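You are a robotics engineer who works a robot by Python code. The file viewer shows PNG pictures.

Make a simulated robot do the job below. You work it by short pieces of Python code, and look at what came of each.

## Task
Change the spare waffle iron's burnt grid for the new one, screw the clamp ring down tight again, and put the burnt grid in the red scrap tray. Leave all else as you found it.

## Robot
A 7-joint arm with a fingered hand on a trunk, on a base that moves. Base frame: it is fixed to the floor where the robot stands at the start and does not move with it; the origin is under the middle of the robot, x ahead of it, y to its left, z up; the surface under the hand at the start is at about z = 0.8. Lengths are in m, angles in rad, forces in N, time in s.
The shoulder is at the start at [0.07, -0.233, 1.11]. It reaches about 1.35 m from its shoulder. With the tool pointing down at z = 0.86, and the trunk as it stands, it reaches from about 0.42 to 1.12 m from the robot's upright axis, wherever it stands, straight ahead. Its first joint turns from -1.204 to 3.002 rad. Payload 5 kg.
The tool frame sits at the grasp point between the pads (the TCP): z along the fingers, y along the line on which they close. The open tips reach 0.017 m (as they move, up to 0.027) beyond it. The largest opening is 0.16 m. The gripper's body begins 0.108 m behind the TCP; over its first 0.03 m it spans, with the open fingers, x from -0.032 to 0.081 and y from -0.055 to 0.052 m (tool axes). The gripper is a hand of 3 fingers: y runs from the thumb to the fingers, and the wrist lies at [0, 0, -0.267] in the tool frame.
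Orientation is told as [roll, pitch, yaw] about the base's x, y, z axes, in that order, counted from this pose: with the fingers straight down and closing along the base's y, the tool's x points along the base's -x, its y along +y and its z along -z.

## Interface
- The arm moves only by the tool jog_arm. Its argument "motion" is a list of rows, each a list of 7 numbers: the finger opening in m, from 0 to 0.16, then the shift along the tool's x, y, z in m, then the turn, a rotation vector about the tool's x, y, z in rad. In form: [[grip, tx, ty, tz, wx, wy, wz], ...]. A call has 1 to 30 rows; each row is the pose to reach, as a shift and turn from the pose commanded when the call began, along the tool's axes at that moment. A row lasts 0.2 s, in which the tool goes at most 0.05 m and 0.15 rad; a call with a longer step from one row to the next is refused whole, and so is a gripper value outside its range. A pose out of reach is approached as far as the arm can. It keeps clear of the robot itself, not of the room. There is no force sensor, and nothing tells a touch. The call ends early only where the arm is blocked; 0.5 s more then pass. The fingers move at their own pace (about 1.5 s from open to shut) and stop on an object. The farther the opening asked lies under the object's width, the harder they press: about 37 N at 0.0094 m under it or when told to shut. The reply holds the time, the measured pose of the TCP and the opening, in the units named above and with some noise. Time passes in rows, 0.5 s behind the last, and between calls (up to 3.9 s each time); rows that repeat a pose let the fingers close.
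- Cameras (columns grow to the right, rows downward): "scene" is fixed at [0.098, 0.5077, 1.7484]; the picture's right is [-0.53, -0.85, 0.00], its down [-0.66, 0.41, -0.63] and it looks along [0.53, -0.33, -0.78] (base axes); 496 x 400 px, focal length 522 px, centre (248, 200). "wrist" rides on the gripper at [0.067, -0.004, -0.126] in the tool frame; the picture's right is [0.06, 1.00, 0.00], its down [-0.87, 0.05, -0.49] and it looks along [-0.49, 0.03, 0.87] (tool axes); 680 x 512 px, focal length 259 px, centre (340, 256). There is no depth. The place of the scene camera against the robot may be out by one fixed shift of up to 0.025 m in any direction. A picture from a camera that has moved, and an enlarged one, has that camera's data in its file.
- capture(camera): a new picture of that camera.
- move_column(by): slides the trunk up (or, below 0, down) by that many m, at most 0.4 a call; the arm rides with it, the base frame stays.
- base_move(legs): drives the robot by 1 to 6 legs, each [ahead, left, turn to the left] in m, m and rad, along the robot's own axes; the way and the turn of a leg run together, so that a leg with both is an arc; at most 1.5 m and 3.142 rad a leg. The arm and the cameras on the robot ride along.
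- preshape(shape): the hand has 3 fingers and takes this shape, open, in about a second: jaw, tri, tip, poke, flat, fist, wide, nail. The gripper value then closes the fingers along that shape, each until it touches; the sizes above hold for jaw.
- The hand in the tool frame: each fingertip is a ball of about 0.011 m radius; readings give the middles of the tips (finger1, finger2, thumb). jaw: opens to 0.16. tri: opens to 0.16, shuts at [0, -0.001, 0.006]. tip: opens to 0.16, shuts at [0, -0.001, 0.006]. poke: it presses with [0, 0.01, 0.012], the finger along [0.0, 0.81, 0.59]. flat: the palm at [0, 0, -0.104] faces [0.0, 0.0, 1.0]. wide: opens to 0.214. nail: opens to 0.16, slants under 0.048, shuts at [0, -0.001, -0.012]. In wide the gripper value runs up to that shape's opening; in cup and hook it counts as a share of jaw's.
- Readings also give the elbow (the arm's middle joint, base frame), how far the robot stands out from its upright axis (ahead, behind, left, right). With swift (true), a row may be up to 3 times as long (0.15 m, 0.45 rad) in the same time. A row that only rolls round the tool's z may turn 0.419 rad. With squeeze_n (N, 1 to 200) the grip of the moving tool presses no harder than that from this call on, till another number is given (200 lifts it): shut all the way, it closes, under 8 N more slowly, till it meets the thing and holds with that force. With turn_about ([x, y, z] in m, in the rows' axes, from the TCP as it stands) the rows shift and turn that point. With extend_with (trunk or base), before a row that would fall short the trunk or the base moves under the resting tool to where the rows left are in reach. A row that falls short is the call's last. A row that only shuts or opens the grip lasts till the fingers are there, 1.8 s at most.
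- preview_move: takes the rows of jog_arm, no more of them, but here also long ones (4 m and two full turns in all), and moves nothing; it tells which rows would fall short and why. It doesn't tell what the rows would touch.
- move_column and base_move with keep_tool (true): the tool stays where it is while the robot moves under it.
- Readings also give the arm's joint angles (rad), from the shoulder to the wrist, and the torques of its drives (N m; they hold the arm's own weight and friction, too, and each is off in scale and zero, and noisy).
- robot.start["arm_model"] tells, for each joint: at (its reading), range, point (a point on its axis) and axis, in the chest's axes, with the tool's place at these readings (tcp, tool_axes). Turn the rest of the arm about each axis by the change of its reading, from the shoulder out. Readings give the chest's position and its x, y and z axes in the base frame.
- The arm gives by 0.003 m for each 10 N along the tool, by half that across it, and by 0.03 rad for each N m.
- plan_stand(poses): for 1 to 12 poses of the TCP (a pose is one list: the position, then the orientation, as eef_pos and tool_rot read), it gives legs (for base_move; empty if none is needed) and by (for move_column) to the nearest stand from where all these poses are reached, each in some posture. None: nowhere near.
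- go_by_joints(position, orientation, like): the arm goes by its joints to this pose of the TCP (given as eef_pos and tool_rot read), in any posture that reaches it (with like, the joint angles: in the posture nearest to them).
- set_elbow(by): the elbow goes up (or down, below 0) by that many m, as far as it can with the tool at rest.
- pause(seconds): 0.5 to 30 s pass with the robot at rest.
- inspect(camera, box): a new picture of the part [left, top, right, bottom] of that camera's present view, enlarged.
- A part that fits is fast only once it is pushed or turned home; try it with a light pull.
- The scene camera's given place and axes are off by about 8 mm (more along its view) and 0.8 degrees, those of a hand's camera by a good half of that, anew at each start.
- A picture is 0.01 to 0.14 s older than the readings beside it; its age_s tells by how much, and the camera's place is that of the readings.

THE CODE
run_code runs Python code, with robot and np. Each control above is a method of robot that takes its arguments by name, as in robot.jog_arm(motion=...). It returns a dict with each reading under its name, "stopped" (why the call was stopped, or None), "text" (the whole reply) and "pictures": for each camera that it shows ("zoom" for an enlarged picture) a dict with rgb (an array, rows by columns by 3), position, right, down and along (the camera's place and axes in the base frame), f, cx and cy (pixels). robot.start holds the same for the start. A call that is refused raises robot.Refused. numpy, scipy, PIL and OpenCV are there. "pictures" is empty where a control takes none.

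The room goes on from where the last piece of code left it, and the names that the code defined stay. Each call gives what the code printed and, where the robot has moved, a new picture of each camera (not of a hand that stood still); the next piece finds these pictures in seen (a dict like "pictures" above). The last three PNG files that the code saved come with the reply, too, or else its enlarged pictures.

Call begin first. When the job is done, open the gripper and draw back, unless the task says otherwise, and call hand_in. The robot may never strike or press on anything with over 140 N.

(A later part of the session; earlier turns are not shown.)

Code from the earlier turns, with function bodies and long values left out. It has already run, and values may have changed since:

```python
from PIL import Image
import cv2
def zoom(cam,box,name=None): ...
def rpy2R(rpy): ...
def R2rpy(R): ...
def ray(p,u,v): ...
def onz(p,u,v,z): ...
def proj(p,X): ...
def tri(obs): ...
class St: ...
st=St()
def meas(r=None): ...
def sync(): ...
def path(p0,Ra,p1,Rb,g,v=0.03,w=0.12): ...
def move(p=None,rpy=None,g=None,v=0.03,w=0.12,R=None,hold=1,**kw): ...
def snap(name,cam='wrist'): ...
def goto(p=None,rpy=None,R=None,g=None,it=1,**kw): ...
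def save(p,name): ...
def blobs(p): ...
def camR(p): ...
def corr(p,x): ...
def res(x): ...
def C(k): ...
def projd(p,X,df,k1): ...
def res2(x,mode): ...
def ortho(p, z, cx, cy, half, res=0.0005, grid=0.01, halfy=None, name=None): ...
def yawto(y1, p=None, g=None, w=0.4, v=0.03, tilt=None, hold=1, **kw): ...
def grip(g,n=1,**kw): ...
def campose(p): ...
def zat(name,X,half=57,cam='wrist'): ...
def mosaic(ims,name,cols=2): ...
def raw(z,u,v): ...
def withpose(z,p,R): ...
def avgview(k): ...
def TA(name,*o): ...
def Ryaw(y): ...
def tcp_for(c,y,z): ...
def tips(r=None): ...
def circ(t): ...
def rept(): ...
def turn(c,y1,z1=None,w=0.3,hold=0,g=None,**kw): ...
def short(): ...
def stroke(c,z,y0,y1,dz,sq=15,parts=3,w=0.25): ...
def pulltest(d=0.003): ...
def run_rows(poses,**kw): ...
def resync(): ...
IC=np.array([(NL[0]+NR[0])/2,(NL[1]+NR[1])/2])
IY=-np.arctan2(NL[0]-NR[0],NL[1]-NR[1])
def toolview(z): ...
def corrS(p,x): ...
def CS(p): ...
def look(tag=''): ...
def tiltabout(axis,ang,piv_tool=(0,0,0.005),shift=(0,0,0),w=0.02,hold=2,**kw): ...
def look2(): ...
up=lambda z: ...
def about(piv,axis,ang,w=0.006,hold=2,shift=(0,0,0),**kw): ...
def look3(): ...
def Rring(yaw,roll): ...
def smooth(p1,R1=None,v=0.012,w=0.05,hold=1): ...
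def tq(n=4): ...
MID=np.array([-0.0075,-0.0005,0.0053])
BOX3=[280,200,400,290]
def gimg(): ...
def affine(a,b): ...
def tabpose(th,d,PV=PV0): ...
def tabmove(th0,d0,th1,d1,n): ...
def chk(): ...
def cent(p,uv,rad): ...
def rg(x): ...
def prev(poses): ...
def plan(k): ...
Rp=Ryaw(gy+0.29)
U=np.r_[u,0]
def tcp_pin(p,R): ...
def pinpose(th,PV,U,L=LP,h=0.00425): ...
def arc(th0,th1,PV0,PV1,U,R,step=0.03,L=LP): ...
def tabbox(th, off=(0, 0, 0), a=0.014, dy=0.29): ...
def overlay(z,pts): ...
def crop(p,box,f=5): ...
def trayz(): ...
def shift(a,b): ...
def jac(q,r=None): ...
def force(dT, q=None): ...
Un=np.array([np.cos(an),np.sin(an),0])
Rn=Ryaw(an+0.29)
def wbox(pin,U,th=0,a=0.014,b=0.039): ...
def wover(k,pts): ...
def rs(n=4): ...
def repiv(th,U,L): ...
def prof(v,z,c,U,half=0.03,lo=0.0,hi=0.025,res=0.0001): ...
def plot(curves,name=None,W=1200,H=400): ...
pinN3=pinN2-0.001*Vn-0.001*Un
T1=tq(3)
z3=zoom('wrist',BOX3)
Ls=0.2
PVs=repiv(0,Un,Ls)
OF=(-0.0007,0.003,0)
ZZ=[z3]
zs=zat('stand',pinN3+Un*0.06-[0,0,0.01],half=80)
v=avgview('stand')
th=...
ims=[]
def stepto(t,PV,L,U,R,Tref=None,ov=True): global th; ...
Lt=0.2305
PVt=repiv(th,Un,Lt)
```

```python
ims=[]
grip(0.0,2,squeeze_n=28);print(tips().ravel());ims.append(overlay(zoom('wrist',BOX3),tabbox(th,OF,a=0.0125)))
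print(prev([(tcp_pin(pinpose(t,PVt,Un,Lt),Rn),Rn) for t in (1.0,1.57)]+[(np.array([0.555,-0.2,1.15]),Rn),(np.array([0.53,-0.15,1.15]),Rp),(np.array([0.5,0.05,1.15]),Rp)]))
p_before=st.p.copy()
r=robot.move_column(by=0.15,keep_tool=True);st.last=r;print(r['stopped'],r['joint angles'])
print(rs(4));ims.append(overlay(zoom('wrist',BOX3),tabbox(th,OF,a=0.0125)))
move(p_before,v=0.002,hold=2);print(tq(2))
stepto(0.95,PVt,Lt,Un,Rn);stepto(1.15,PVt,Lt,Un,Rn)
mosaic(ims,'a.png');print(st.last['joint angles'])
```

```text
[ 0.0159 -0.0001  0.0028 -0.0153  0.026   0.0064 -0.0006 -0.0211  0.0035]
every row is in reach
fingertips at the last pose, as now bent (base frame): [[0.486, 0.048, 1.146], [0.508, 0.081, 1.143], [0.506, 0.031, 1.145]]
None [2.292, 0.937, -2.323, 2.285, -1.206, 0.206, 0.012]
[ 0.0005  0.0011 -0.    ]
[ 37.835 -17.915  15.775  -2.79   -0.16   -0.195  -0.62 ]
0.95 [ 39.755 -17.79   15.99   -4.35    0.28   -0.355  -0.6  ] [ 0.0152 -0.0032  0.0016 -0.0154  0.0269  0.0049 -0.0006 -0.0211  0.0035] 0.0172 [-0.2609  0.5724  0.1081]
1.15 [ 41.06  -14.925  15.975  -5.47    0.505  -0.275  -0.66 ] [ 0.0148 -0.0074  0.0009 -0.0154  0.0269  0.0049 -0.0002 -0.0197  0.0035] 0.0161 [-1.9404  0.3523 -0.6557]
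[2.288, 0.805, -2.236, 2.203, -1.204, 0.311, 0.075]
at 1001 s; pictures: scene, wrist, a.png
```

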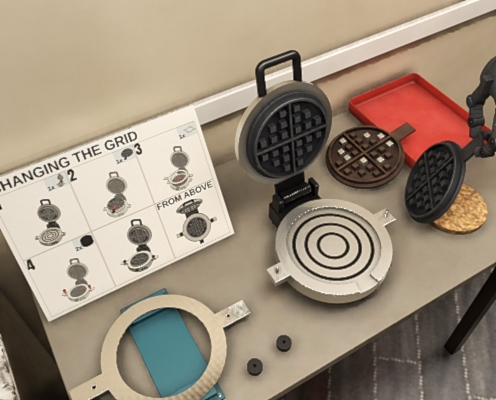

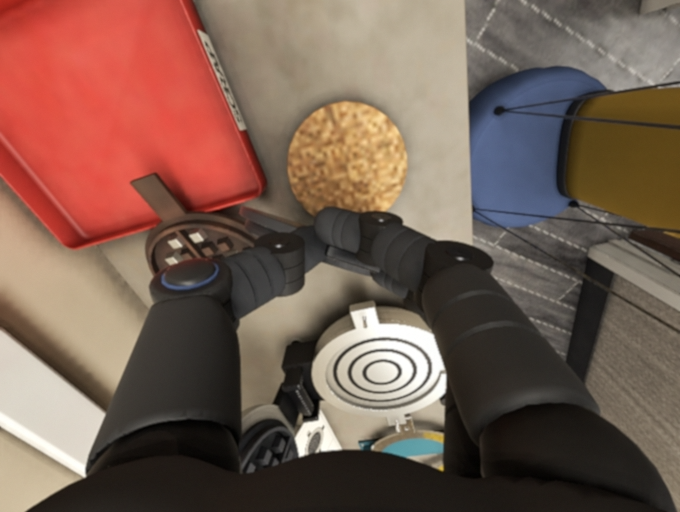

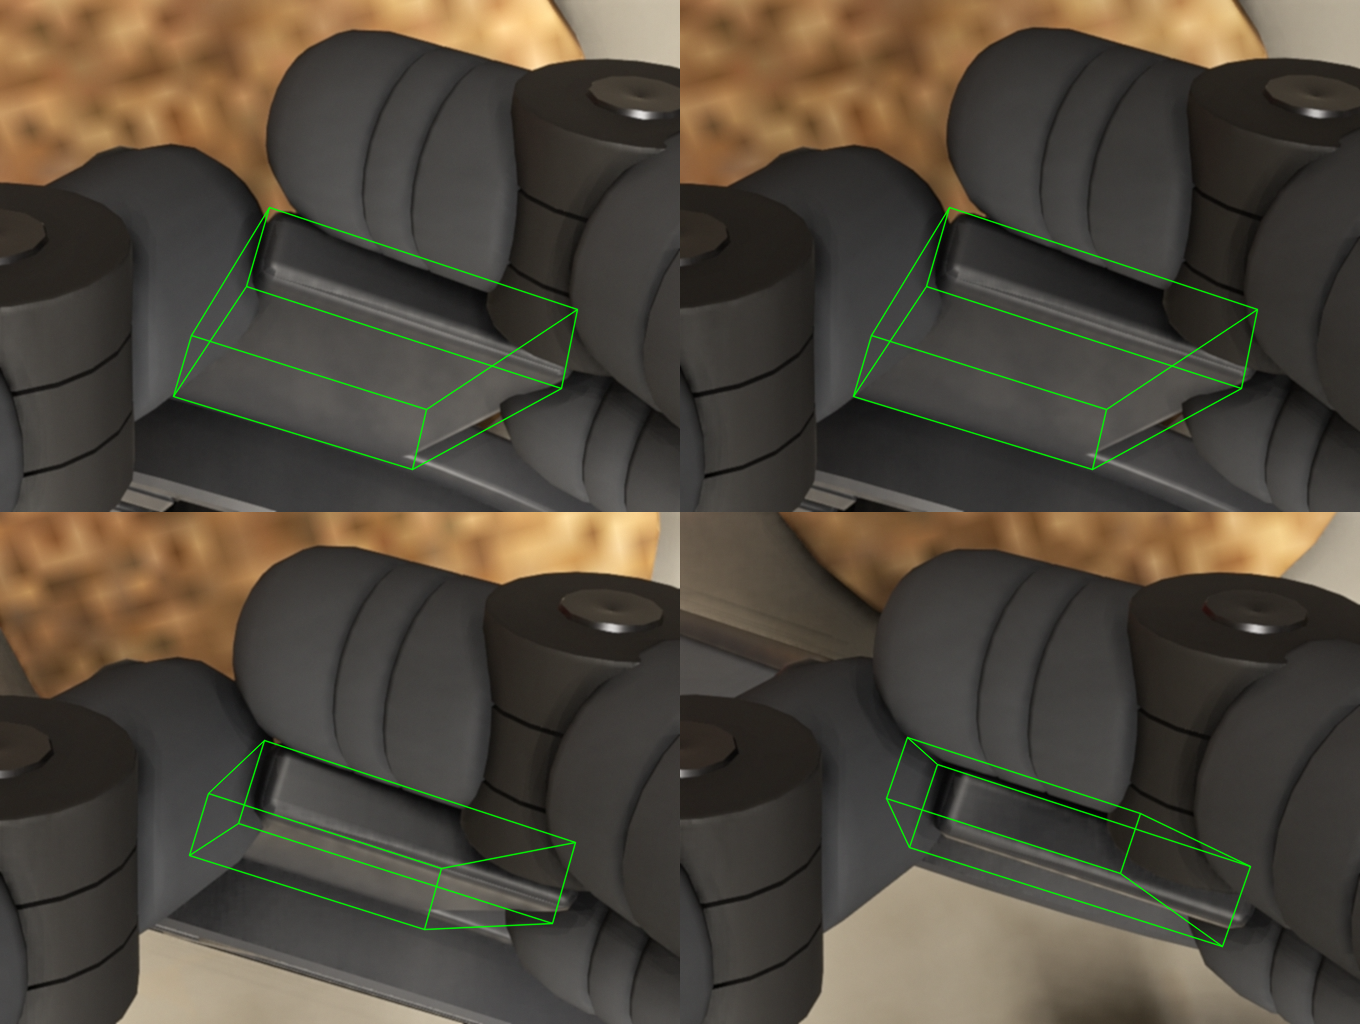

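```python
ims=[]
stepto(1.35,PVt,Lt,Un,Rn);Tup=stepto(1.54,PVt,Lt,Un,Rn)
grip(0.0,3,squeeze_n=200);print(tips().ravel());ims.append(overlay(zoom('wrist',BOX3),tabbox(th,OF,a=0.0125)))
for dz in (0.003,0.003,0.004):
    move(st.p+[0,0,dz],v=0.0015,hold=2);T=tq(2);print(st.p,force(T-Tup),tips().ravel());ims.append(overlay(zoom('wrist',BOX3),tabbox(th,OF,a=0.0125)))
mosaic(ims,'a.png')
save(zat('kk',[0.555,-0.2,0.84],half=60,cam='scene'),'b.png')
```

```text
1.35 [ 43.47  -13.075  16.315  -5.77    0.365  -0.305  -0.64 ] [ 0.0148 -0.0082 -0.0016 -0.0154  0.0269  0.0049 -0.0002 -0.0197  0.0035] 0.0156 [-0.7859  0.558  -0.0625]
1.54 [ 49.17  -10.245  18.26   -6.54    0.325  -0.305  -0.585] [ 0.0148 -0.0082 -0.0016 -0.0154  0.0269  0.0049 -0.0002 -0.0197  0.0035] 0.0155 [ 0.2443  0.5295 -0.8491]
[ 0.0154 -0.0091 -0.0041 -0.0154  0.0269  0.0049 -0.0002 -0.0197  0.0035]
[ 0.5505 -0.2057  1.0412] [ 0.1349 -0.0185 -0.2211] [ 0.0154 -0.0091 -0.0041 -0.0154  0.0269  0.0049 -0.0002 -0.0197  0.0035]
[ 0.5505 -0.2057  1.0442] [-0.045  -0.094   0.0257] [ 0.0154 -0.0091 -0.0041 -0.0154  0.0269  0.0049 -0.0002 -0.0197  0.0035]
[ 0.5505 -0.2057  1.0482] [-0.1139  0.1335  0.2112] [ 0.0154 -0.0091 -0.0041 -0.0154  0.0269  0.0049 -0.0002 -0.0197  0.0035]
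at 1016 s; pictures: scene, wrist, a.png, b.png
```

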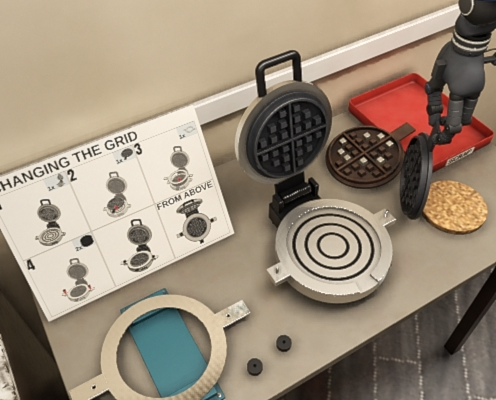

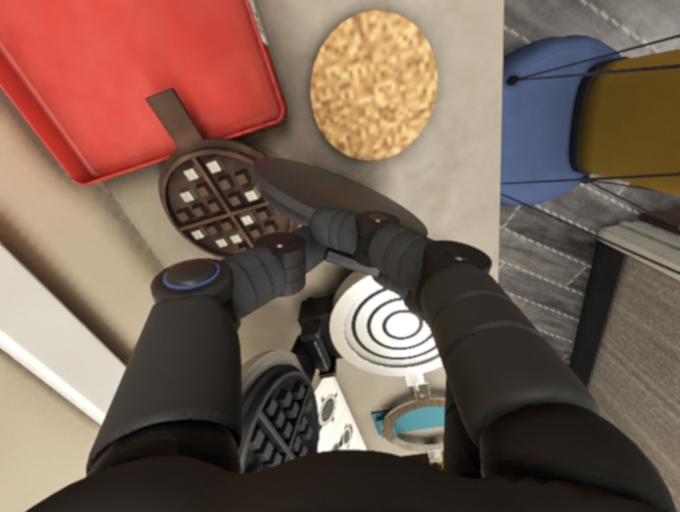

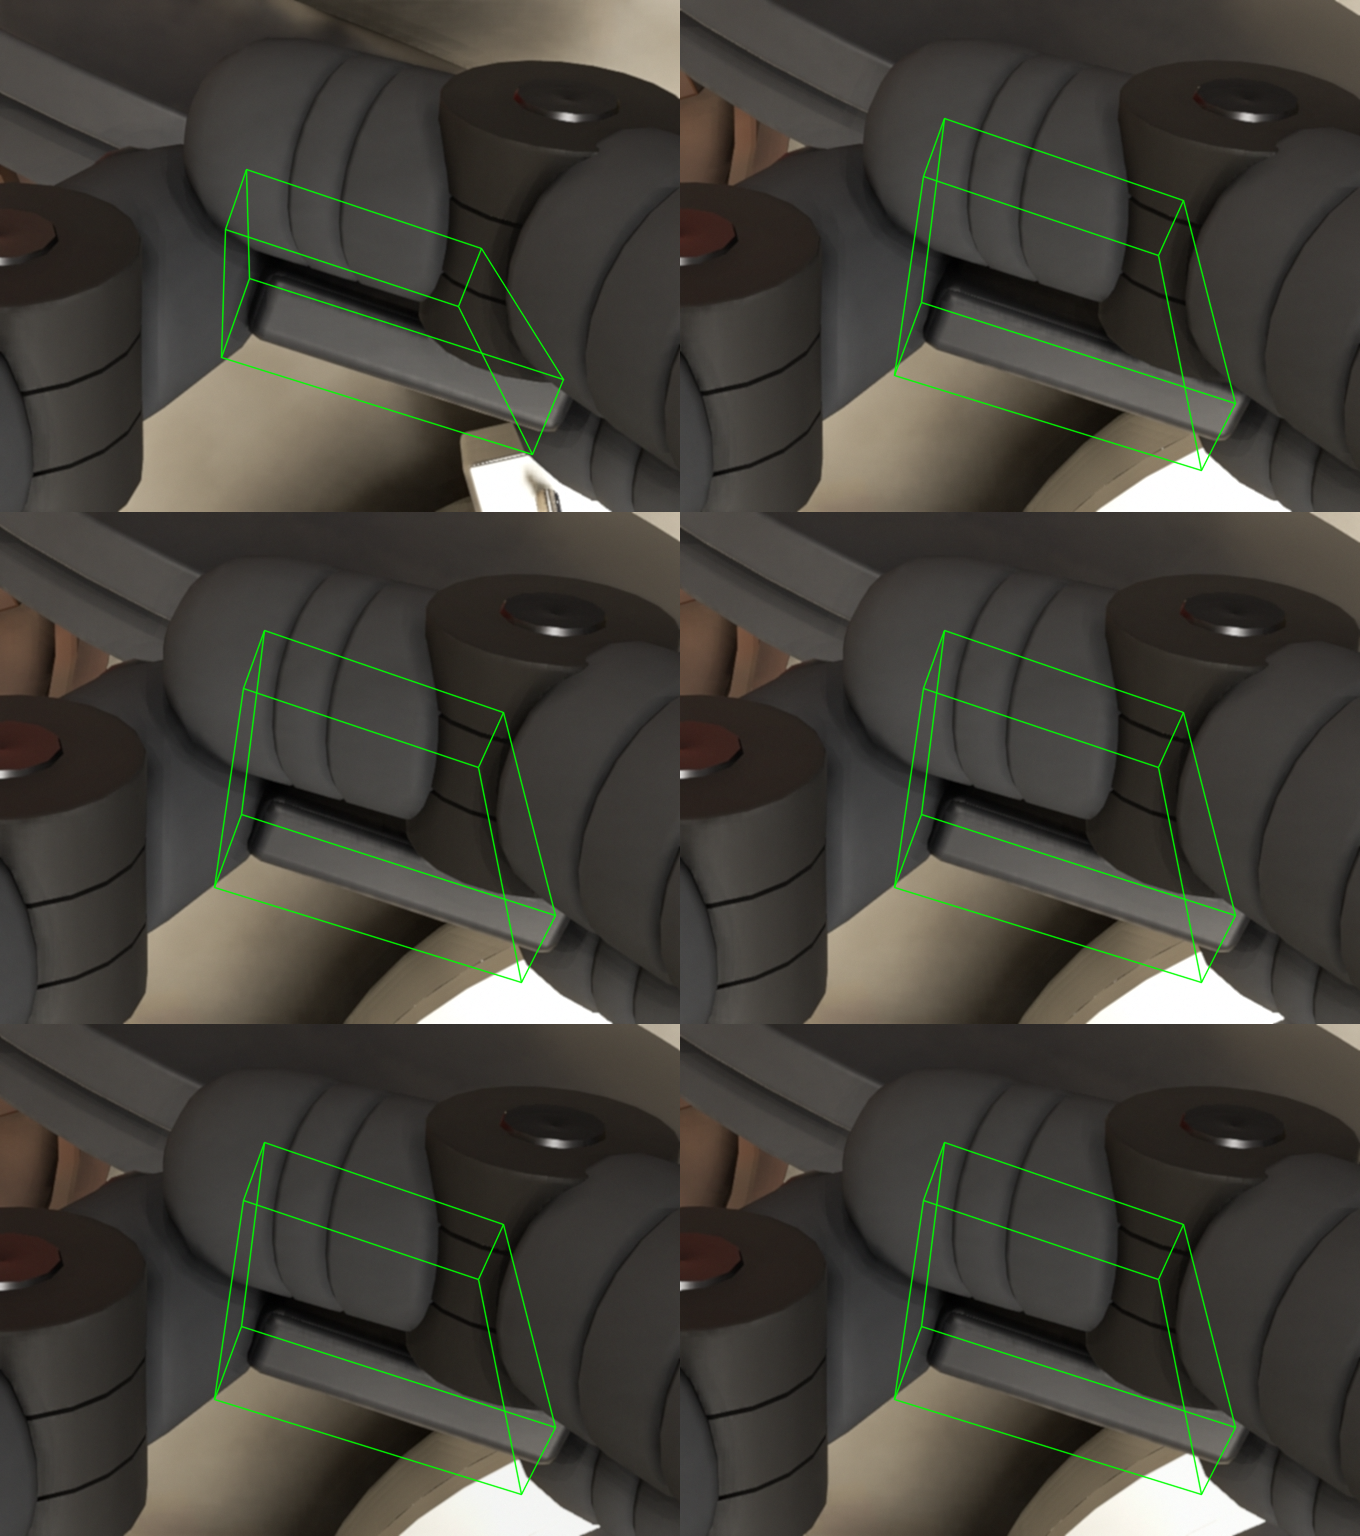

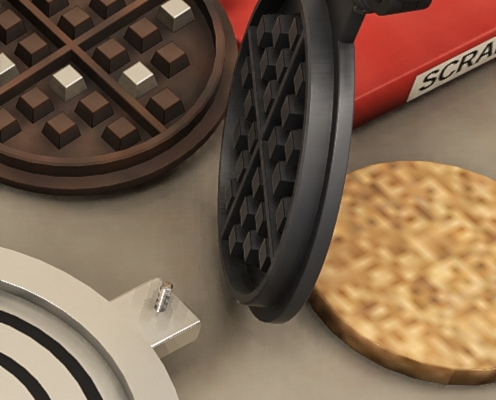

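```python
ims=[]
smooth(np.array([0.55,-0.205,1.15]),Rn,0.008)
smooth(np.array([0.54,-0.17,1.15]),Rp,0.008,0.05);st.yaw=0.2632;short();ims.append(overlay(zoom('wrist',BOX3),tabbox(th,OF,a=0.0125)))
print(U,IY,IC)
axis_pt=lambda d,z: np.array([IC[0]+d*U[0],IC[1]+d*U[1],z])
tg=tcp_pin(axis_pt(0.045,1.145),Rp)-Rp@np.array([0,0.005,0]);print(tg)
smooth(tg,Rp,0.012);short();ims.append(overlay(zoom('wrist',BOX3),tabbox(th,OF,a=0.0125)))
mosaic(ims,'a.png');print(st.last['joint angles'])
save(zat('kk',[0.56,0.05,0.93],half=80,cam='scene'),'b.png')
```

```text
yaw 0.26 meas 0.266 dp [-0.7 -0.7 -1. ] open 0.0152 tq [46.52, -9.71, 17.78, -10.34, 0.27, -0.29, -0.66] circ [-5.9128  3.8413] tipz [-4.1  4.9  4.1] None
[ 0.9996 -0.0268  0.    ] -0.021375291659090186 [0.5259 0.0486]
[0.5648 0.041  1.1503]
yaw 0.26 meas 0.266 dp [-0.2128  0.4529 -1.7   ] open 0.015 tq [53.07, 3.75, 17.8, -10.4, 0.4, -0.32, -0.59] circ [-5.9128  3.8413] tipz [-4.1  4.9  4.1] None
[2.272, 0.262, -1.97, 1.841, -1.197, 0.59, 1.286]
at 1032 s; pictures: scene, wrist, a.png, b.png
```

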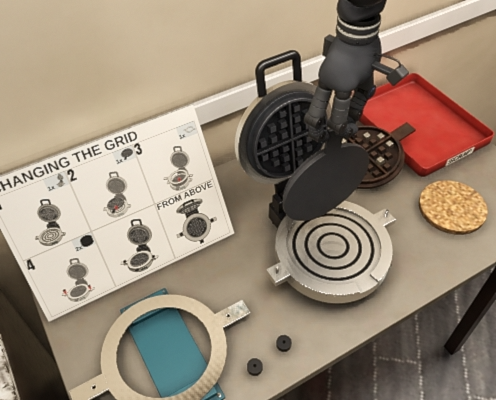

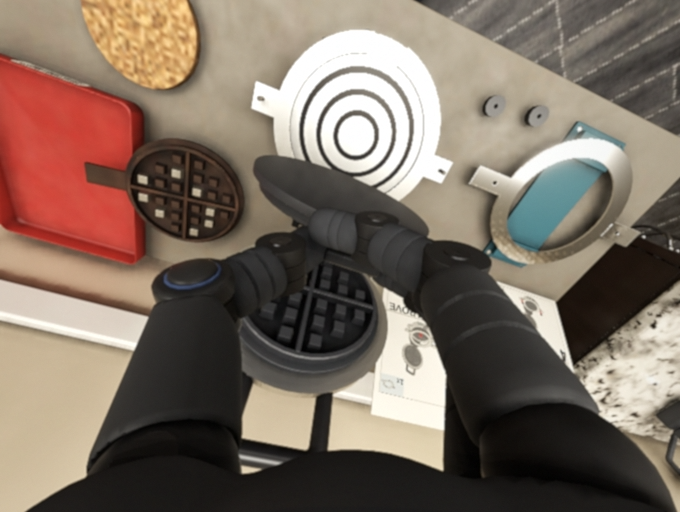

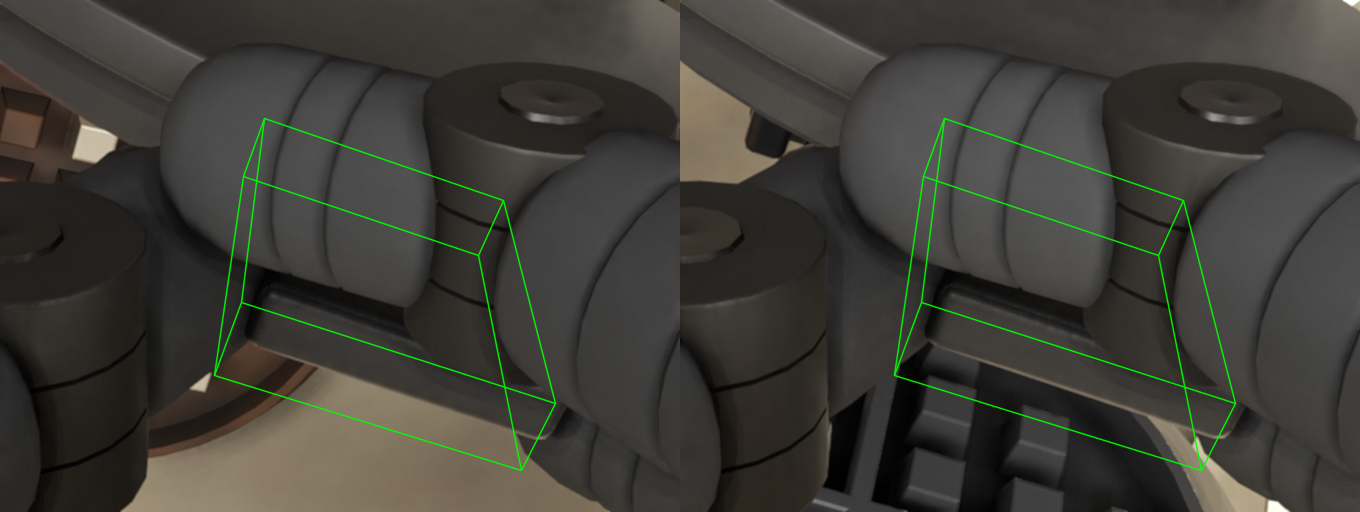

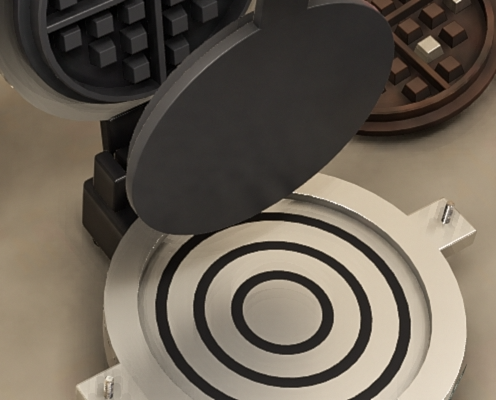

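```python
smooth(np.array([tg[0],tg[1],1.104]),Rp,0.005);print(rs(4))
def gridpts(pin,U,th,a=0.0095,r=0.095,h=-0.00425,n=90):
    V=np.cross([0,0,1],U);A=U*np.cos(th)-np.array([0,0,np.sin(th)]);N=U*np.sin(th)+np.array([0,0,np.cos(th)])
    c=pin+A*(0.147-a)+N*h;t=np.linspace(0,2*np.pi,n)
    return c+r*(np.cos(t)[:,None]*A+np.sin(t)[:,None]*V)
def circle(c,r,z,n=120):
    t=np.linspace(0,2*np.pi,n);return np.c_[c[0]+r*np.cos(t),c[1]+r*np.sin(t),np.full(n,z)]
def draw(im,v,P,col=(0,255,0)):
    im=im.copy();uv=proj(v,P);cv2.polylines(im,[np.round(uv*8).astype(np.int32)],False,col,1,cv2.LINE_AA,3);return im
pin=st.p+st.R@(MID+[0,0.005,0])
zw=zat('kw',pin-[0,0,0.16],half=130);vw=avgview('kw')
a_=draw(zw['rgb'],vw,gridpts(pin,U,np.pi/2));a_=draw(a_,vw,circle(IC,0.096,0.870),(255,0,0))
zs=zat('ks',[0.55,0.05,0.92],half=80,cam='scene');vs=CS(zs)
b_=draw(zs['rgb'],vs,gridpts(pin,U,np.pi/2));b_=draw(b_,vs,circle(IC,0.096,0.870),(255,0,0))
Image.fromarray(a_).save('a.png');Image.fromarray(cv2.resize(b_,None,fx=2,fy=2,interpolation=cv2.INTER_CUBIC)).save('b.png')
```

```text
[-0.0007  0.0009 -0.001 ]
at 1037 s; pictures: scene, wrist, a.png, b.png
```

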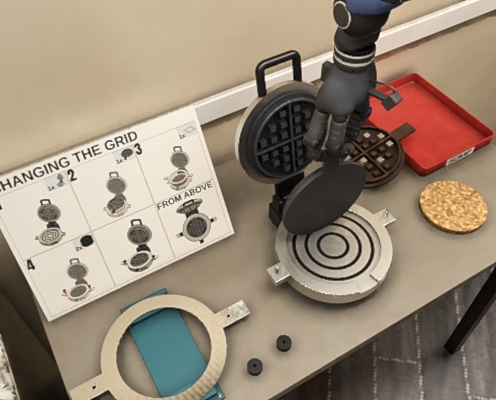

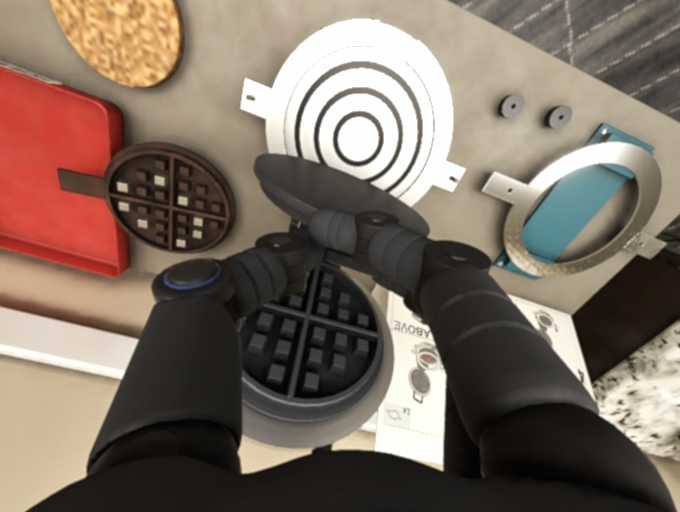

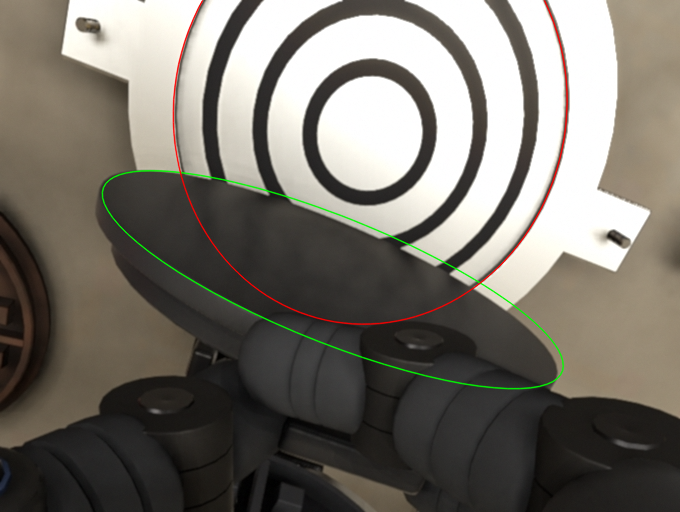

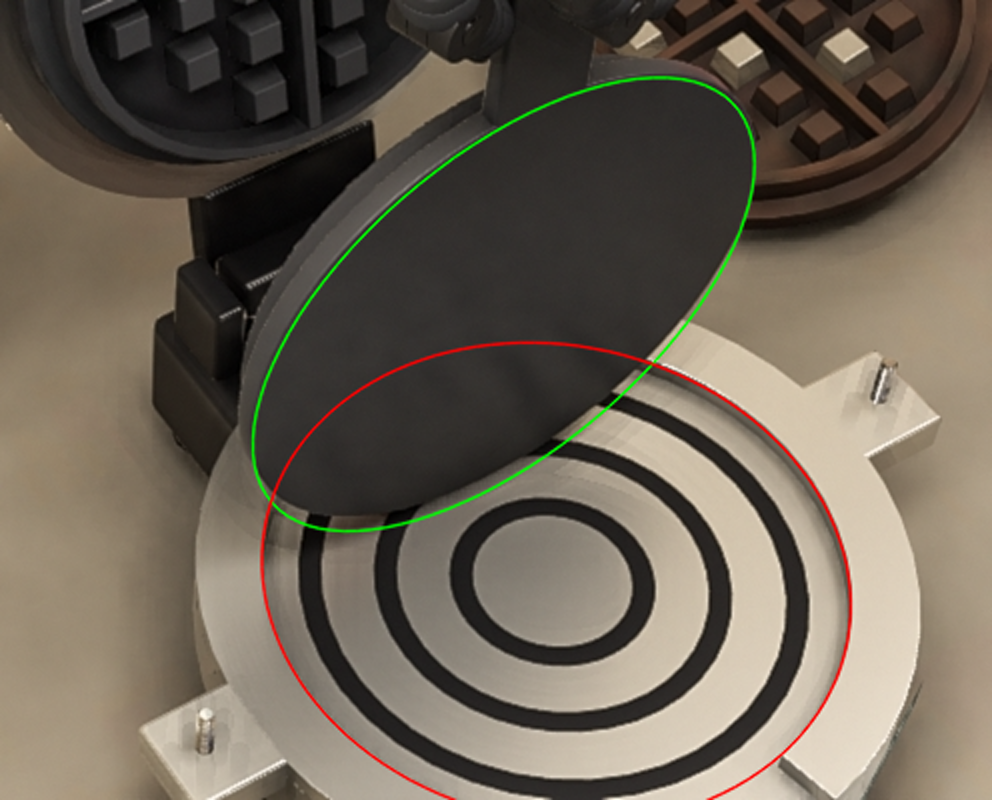

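```python
move(st.p+[0,0.002,0],v=0.002,hold=1);T0=tq(3)
for i in range(7):
    move(st.p-[0,0,0.0015],v=0.002,hold=2);T=tq(2);F=force(T-T0);print(st.p,F)
    if F[2]>3.5: break
Image.fromarray(overlay(zoom('wrist',BOX3),tabbox(th,OF,a=0.0125))).save('a.png')
```

```text
[0.5641 0.0439 1.1015] [-0.0456  0.014  -0.3797]
[0.5641 0.0439 1.1   ] [-0.0987  0.0406  0.1827]
[0.5641 0.0439 1.0985] [-0.0799  0.0363  4.4986]
at 1045 s; pictures: scene, wrist, a.png
```

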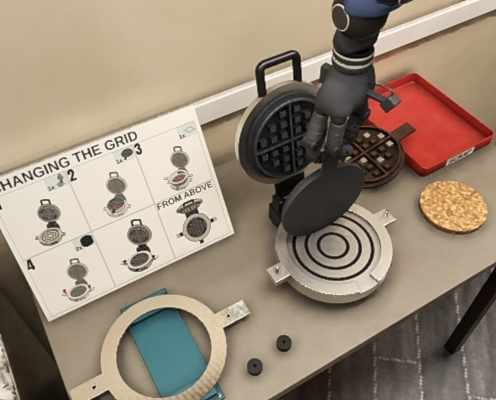

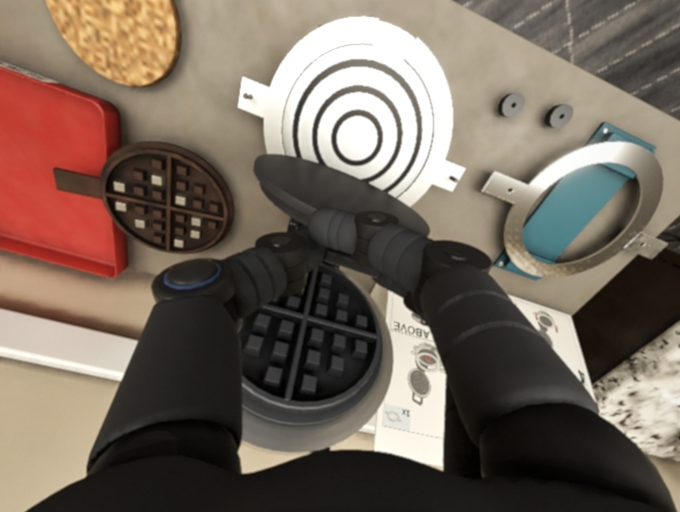

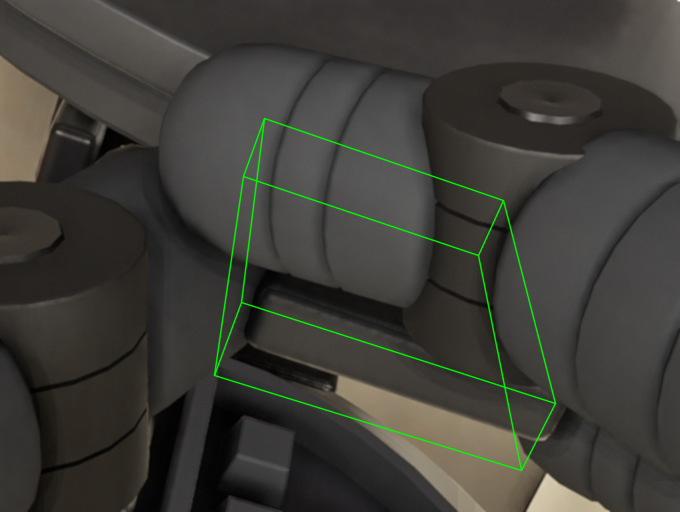

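```python
ims=[];Lw=0.2325
grip(0.0,2,squeeze_n=22);print(tips().ravel())
th=1.55;PVw=repiv(th,U,Lw);print(PVw,(PVw[:2]-IC)@U[:2])
OF=(0,0.005,0)
def stepto(t,PV0,PV1,L,U,R,step=0.025,a=0.0095):
    global th
    arc(th,t,PV0,PV1,U,R,step=step,L=L);th=t;z=zoom('wrist',BOX3);ZZ.append(z)
    ims.append(overlay(z,tabbox(t,OF,a=a)))
    T=tq(2);print(t,T,tips().ravel(),st.last['opening'],(np.array(st.last['eef_pos'])-st.p)*1000,'j6',st.last['joint angles'][5])
    return T
for t in (1.35,1.15,0.95,0.75): stepto(t,PVw,PVw,Lw,U,Rp)
mosaic(ims,'a.png')
pin=st.p+st.R@(MID+[0,0.005,0])
zs=zat('ks',[0.53,0.05,0.90],half=80,cam='scene');vs=CS(zs)
b_=draw(zs['rgb'],vs,gridpts(pin,U,th,h=0.00425));b_=draw(b_,vs,circle(IC,0.096,0.870),(255,0,0))
Image.fromarray(cv2.resize(b_,None,fx=2,fy=2,interpolation=cv2.INTER_CUBIC)).save('b.png')
```

```text
[ 0.0152 -0.0089 -0.0019 -0.0154  0.0269  0.0049  0.0001 -0.0215  0.0039]
[0.5721 0.0454 0.8607] 0.046226474630403934
1.35 [45.     1.465 13.835 -6.765  0.31  -0.36  -0.625] [ 0.0155 -0.0085 -0.0007 -0.0154  0.0269  0.0049  0.0001 -0.0215  0.0039] 0.0139 [ 0.6699  0.1615 -0.3484] j6 0.485
1.15 [43.7    1.64  13.215 -6.63   0.08  -0.61  -0.635] [ 0.0151 -0.0072 -0.0013 -0.0154  0.0269  0.0049  0.0001 -0.0215  0.0039] 0.0141 [-0.6242  0.473   0.6844] j6 0.457
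0.95 [43.185  1.97  12.735 -6.78  -0.095 -0.795 -0.595] [ 0.0148 -0.0067 -0.0011 -0.0154  0.0269  0.0049  0.0001 -0.0215  0.0039] 0.0149 [-0.0486 -1.1181  0.0468] j6 0.408
0.75 [44.595  2.485 13.575 -5.875 -0.035 -0.565 -0.6  ] [ 0.015  -0.0066  0.0001 -0.0154  0.0269  0.0049  0.0001 -0.0215  0.0039] 0.0145 [ 0.2751 -0.2683 -0.6526] j6 0.344
at 1058 s; pictures: scene, wrist, a.png, b.png
```

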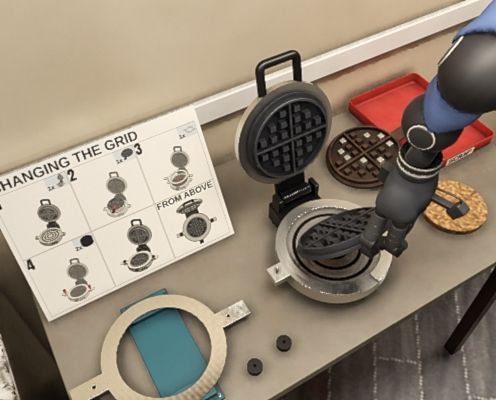

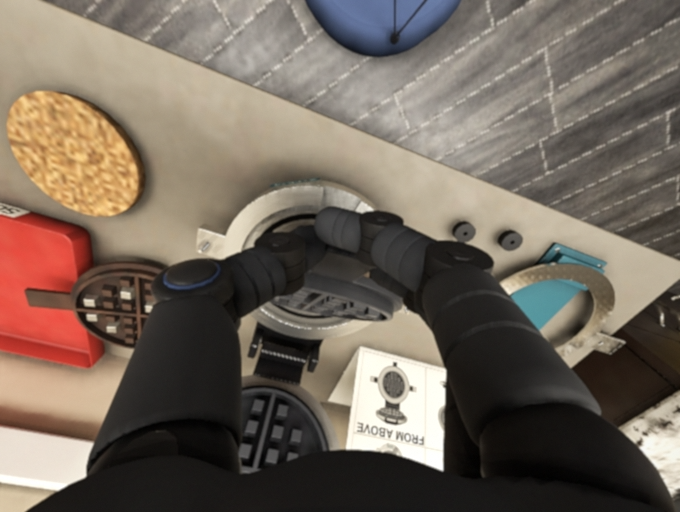

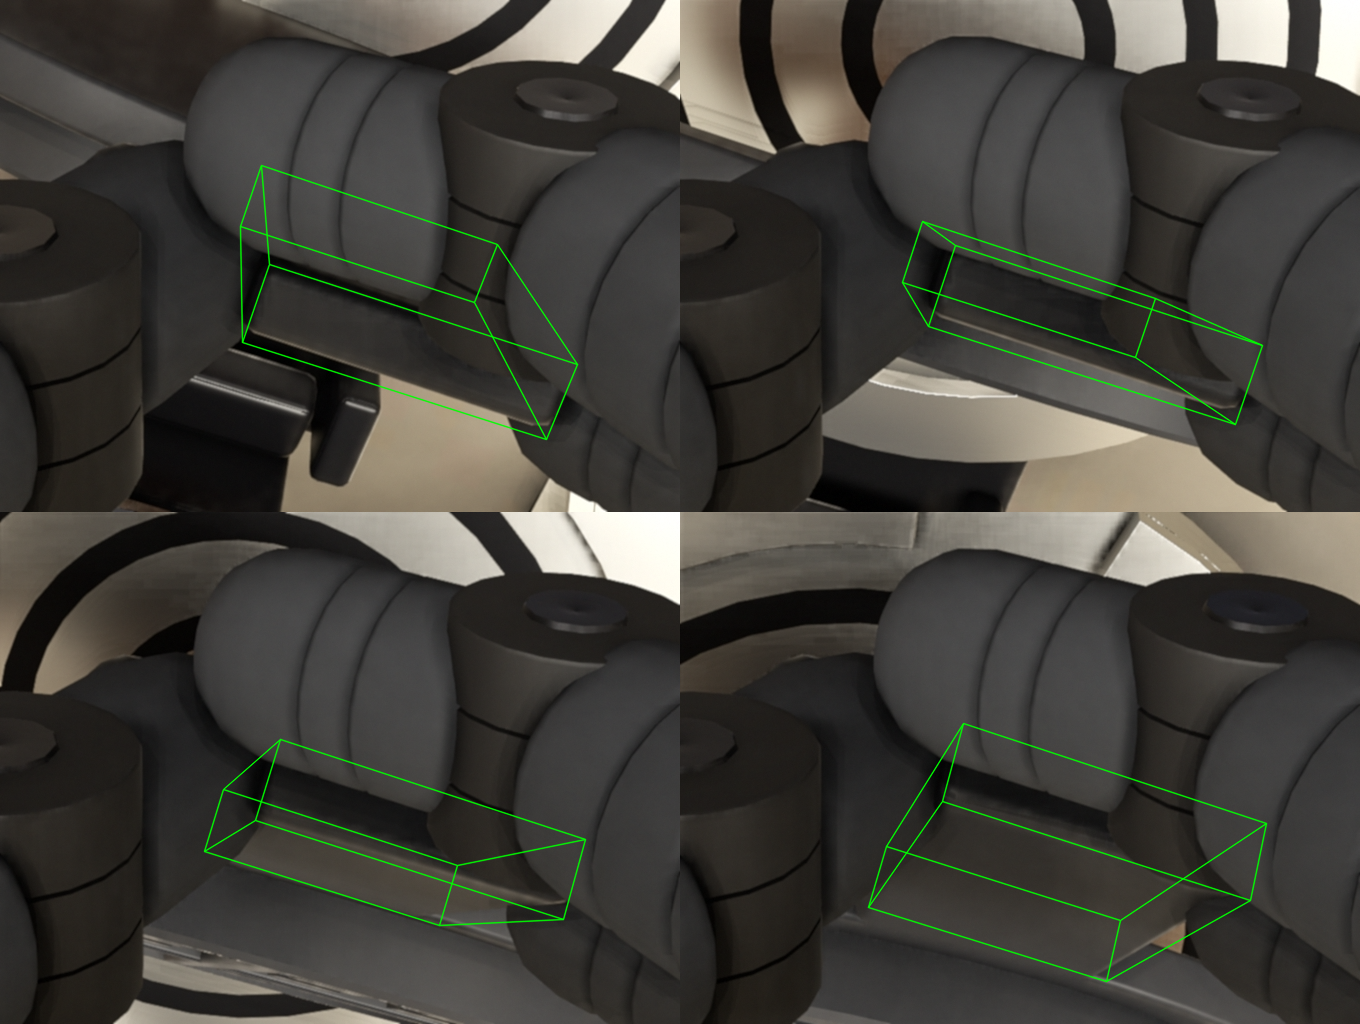

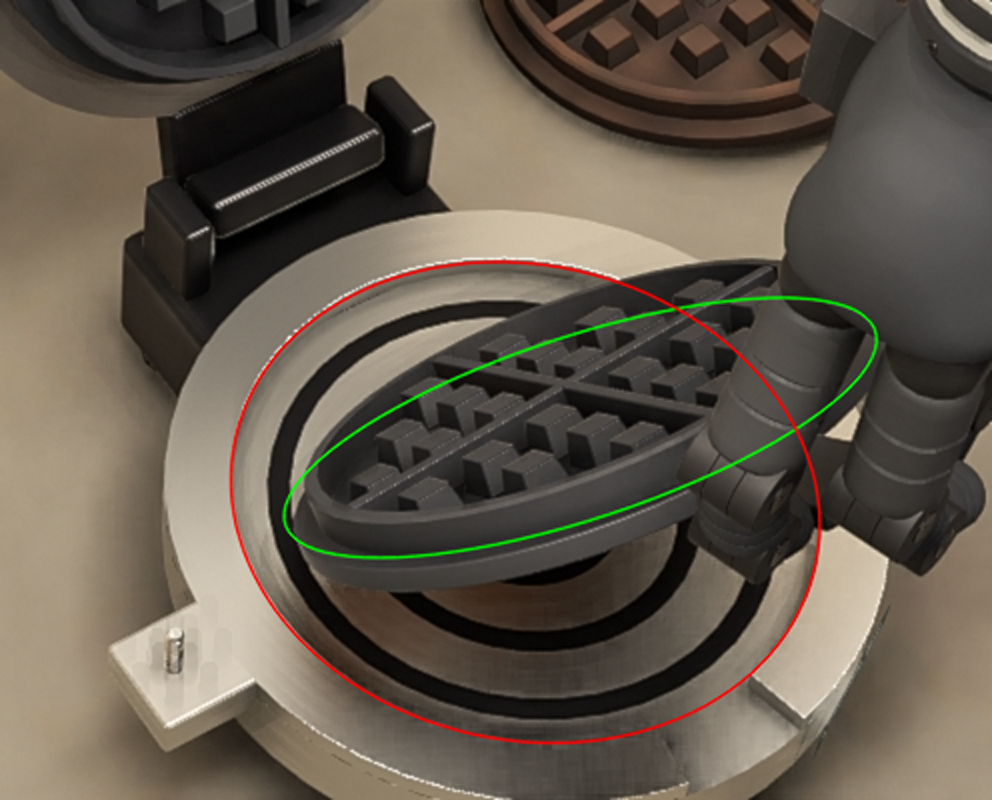

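```python
ims=[];p_before=st.p.copy()
r=robot.move_column(by=-0.15,keep_tool=True);st.last=r;print(r['stopped'],r['joint angles'])
print(rs(4));move(p_before,v=0.002,hold=2)
stepto(0.6,PVw,PVw,Lw,U,Rp);stepto(0.45,PVw,PVw,Lw,U,Rp)
PVa=PVw+U*0.02+np.array([0,0.001,0]);PVb2=PVw+U*0.036+np.array([0,0.002,0])
stepto(0.45,PVw,PVa,Lw,U,Rp);Tp=stepto(0.45,PVa,PVb2,Lw,U,Rp)
mosaic(ims,'a.png')
def lookwell(name='b.png',a=0.0095):
    pin=st.p+st.R@(MID+[0,0.005,0])
    zs=zat('ks',[0.53,0.05,0.88],half=70,cam='scene');vs=CS(zs)
    b_=draw(zs['rgb'],vs,gridpts(pin,U,th,h=0.00425,a=a));b_=draw(b_,vs,circle(IC,0.096,0.870),(255,0,0))
    zw=zat('kw',[0.53,0.05,0.88],half=130);vw=avgview('kw')
    a_=draw(zw['rgb'],vw,gridpts(pin,U,th,h=0.00425,a=a));a_=draw(a_,vw,circle(IC,0.096,0.870),(255,0,0))
    mosaic([cv2.resize(b_,(680,548),interpolation=cv2.INTER_CUBIC)[:512],a_],name)
lookwell()
```

```text
None [2.351, 0.321, -1.791, 2.166, -1.166, 0.627, 1.625]
[ 0.0007 -0.0004  0.0007]
0.6 [40.485  1.465 13.525 -9.21   0.31  -0.24  -0.65 ] [ 0.0148 -0.0076 -0.0008 -0.0154  0.0269  0.0049  0.0001 -0.0215  0.0039] 0.0147 [ 0.3372 -0.5655 -2.5489] j6 0.572
0.45 [40.43   1.94  14.19  -8.08   0.385  0.05  -0.68 ] [ 0.0148 -0.0076 -0.0008 -0.0154  0.0269  0.0049  0.0001 -0.0215  0.0039] 0.0147 [-0.0548  0.7515  0.0817] j6 0.52
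0.45 [41.48   1.205 13.945 -8.57   0.22  -0.345 -0.605] [ 0.0148 -0.0076 -0.0008 -0.0154  0.0269  0.0049  0.0001 -0.0215  0.0039] 0.0147 [-2.3476  0.3878 -0.9183] j6 0.52
0.45 [42.015  2.01  14.005 -8.72   0.15  -0.53  -0.65 ] [ 0.0148 -0.0076 -0.0008 -0.0154  0.0269  0.0049  0.0001 -0.0215  0.0039] 0.0147 [ 0.1582  1.3168 -0.3183] j6 0.518
at 1073 s; pictures: scene, wrist, a.png, b.png
```

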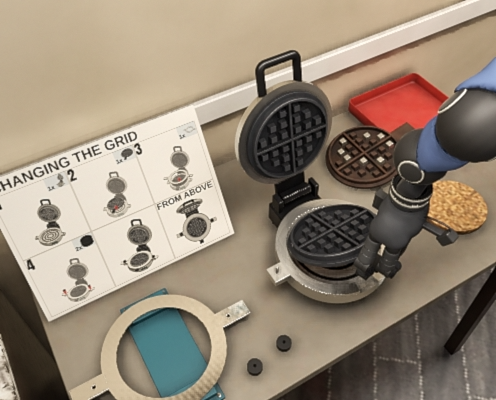

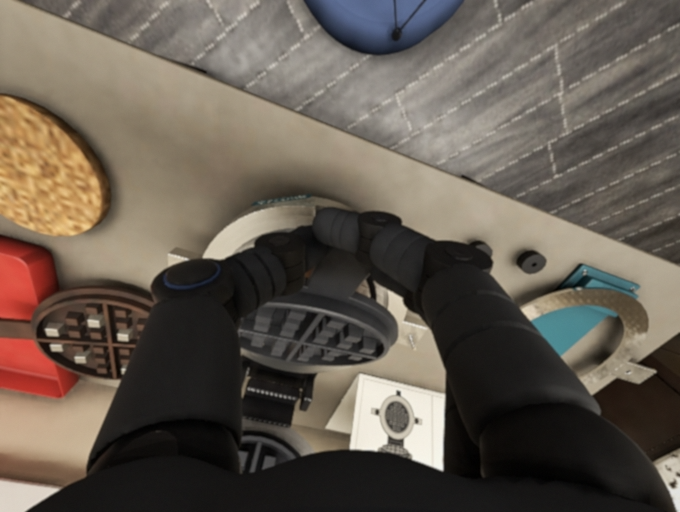

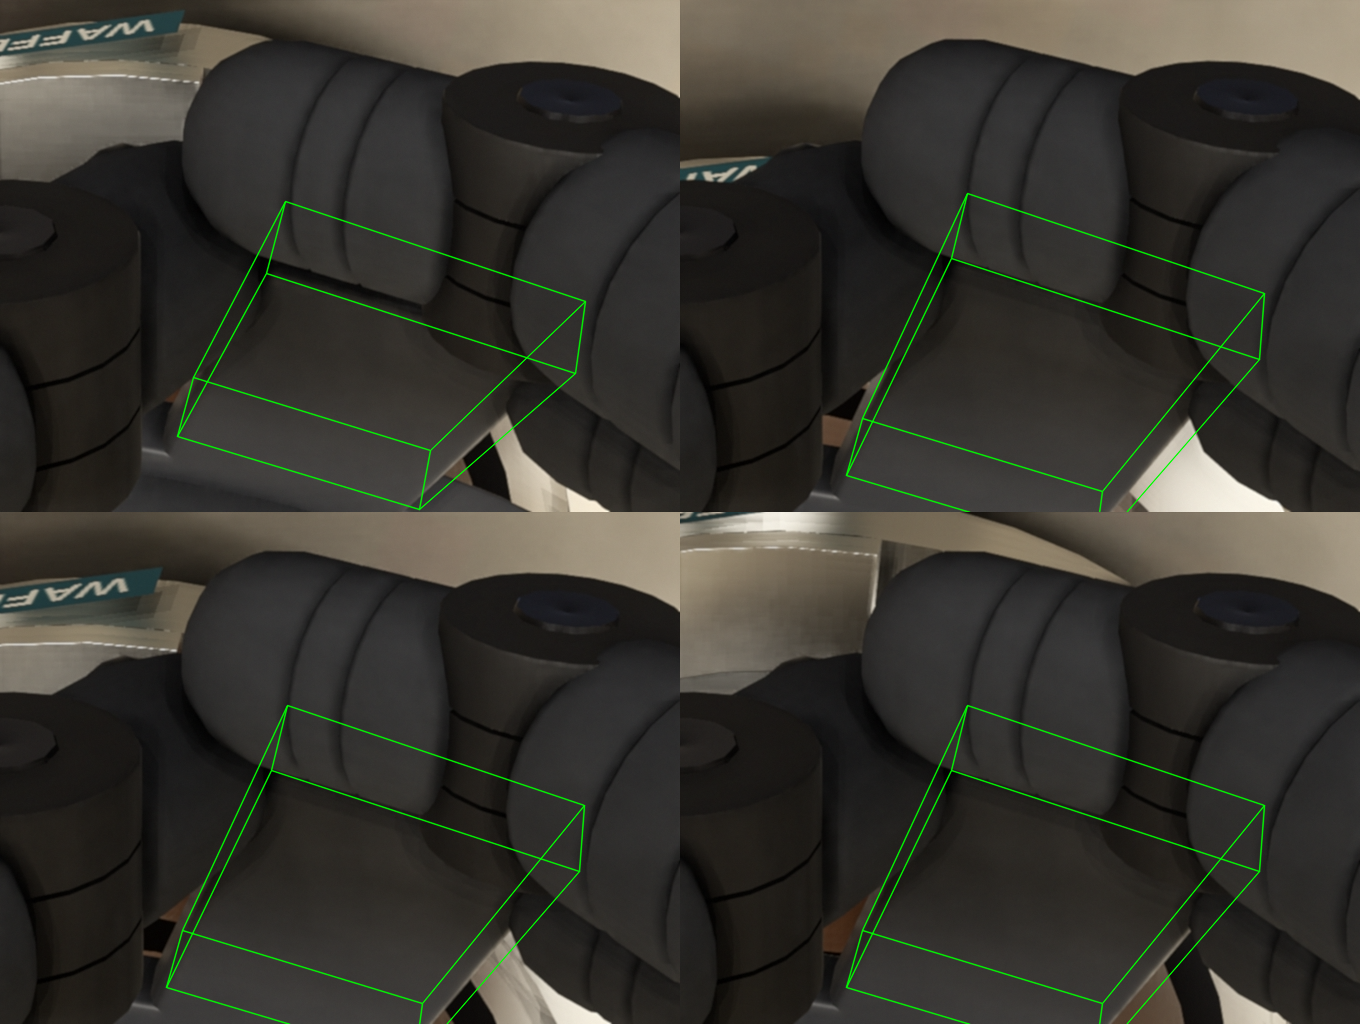

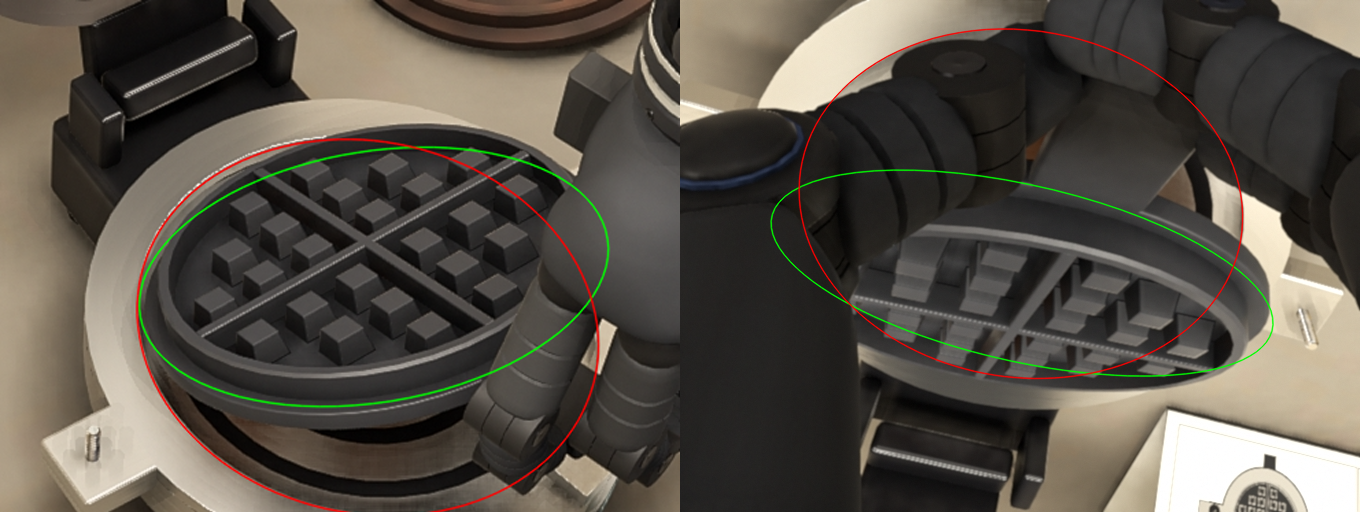

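```python
ims=[];OF=(0,0.0035,0)
Vw=np.cross([0,0,1],U)
def lat(): 
    pin=st.p+st.R@(MID+np.array(OF));return (pin[:2]-IC)@Vw[:2]
print('lateral',lat())
PVc=PVb2-Vw*lat()
stepto(0.25,PVb2,PVc,Lw,U,Rp);print('lateral',lat(),'d',(PVc[:2]-IC)@U[:2])
arc(th,th,PVc,PVc+U*0.002,U,Rp,L=Lw);PVc=PVc+U*0.002;T0=tq(3)
for i in range(9):
    arc(th,th,PVc,PVc+U*0.0015,U,Rp,L=Lw);PVc=PVc+U*0.0015;F=force(tq(2)-T0);print('d %.4f'%((PVc[:2]-IC)@U[:2]),F)
    if F@U<-2.0: break
ims.append(overlay(zoom('wrist',BOX3),tabbox(th,OF,a=0.0095)))
mosaic(ims,'a.png');lookwell()
```

```text
lateral 0.003394653407987873
0.25 [42.52   1.91  14.05  -7.42   0.115 -0.22  -0.575] [ 0.0147 -0.0075 -0.0012 -0.0154  0.0269  0.0049  0.0001 -0.0215  0.0039] 0.0151 [-0.1415 -0.938  -0.6012] j6 0.435
lateral 7.764824261973127e-19 d 0.0821728449341194
d 0.0857 [-0.1055 -0.0195  0.6308]
d 0.0872 [-0.1888  0.1372  0.5332]
d 0.0887 [-0.1442  0.0834  0.2676]
d 0.0902 [ 0.0792 -0.0889  0.8774]
d 0.0917 [-0.0779 -0.0103  0.0374]
d 0.0932 [-0.0928  0.1546  0.0652]
d 0.0947 [ 1.0494  0.0543 -0.5689]
d 0.0962 [-2.9899 -0.4103  0.5034]
at 1090 s; pictures: scene, wrist, a.png, b.png
```

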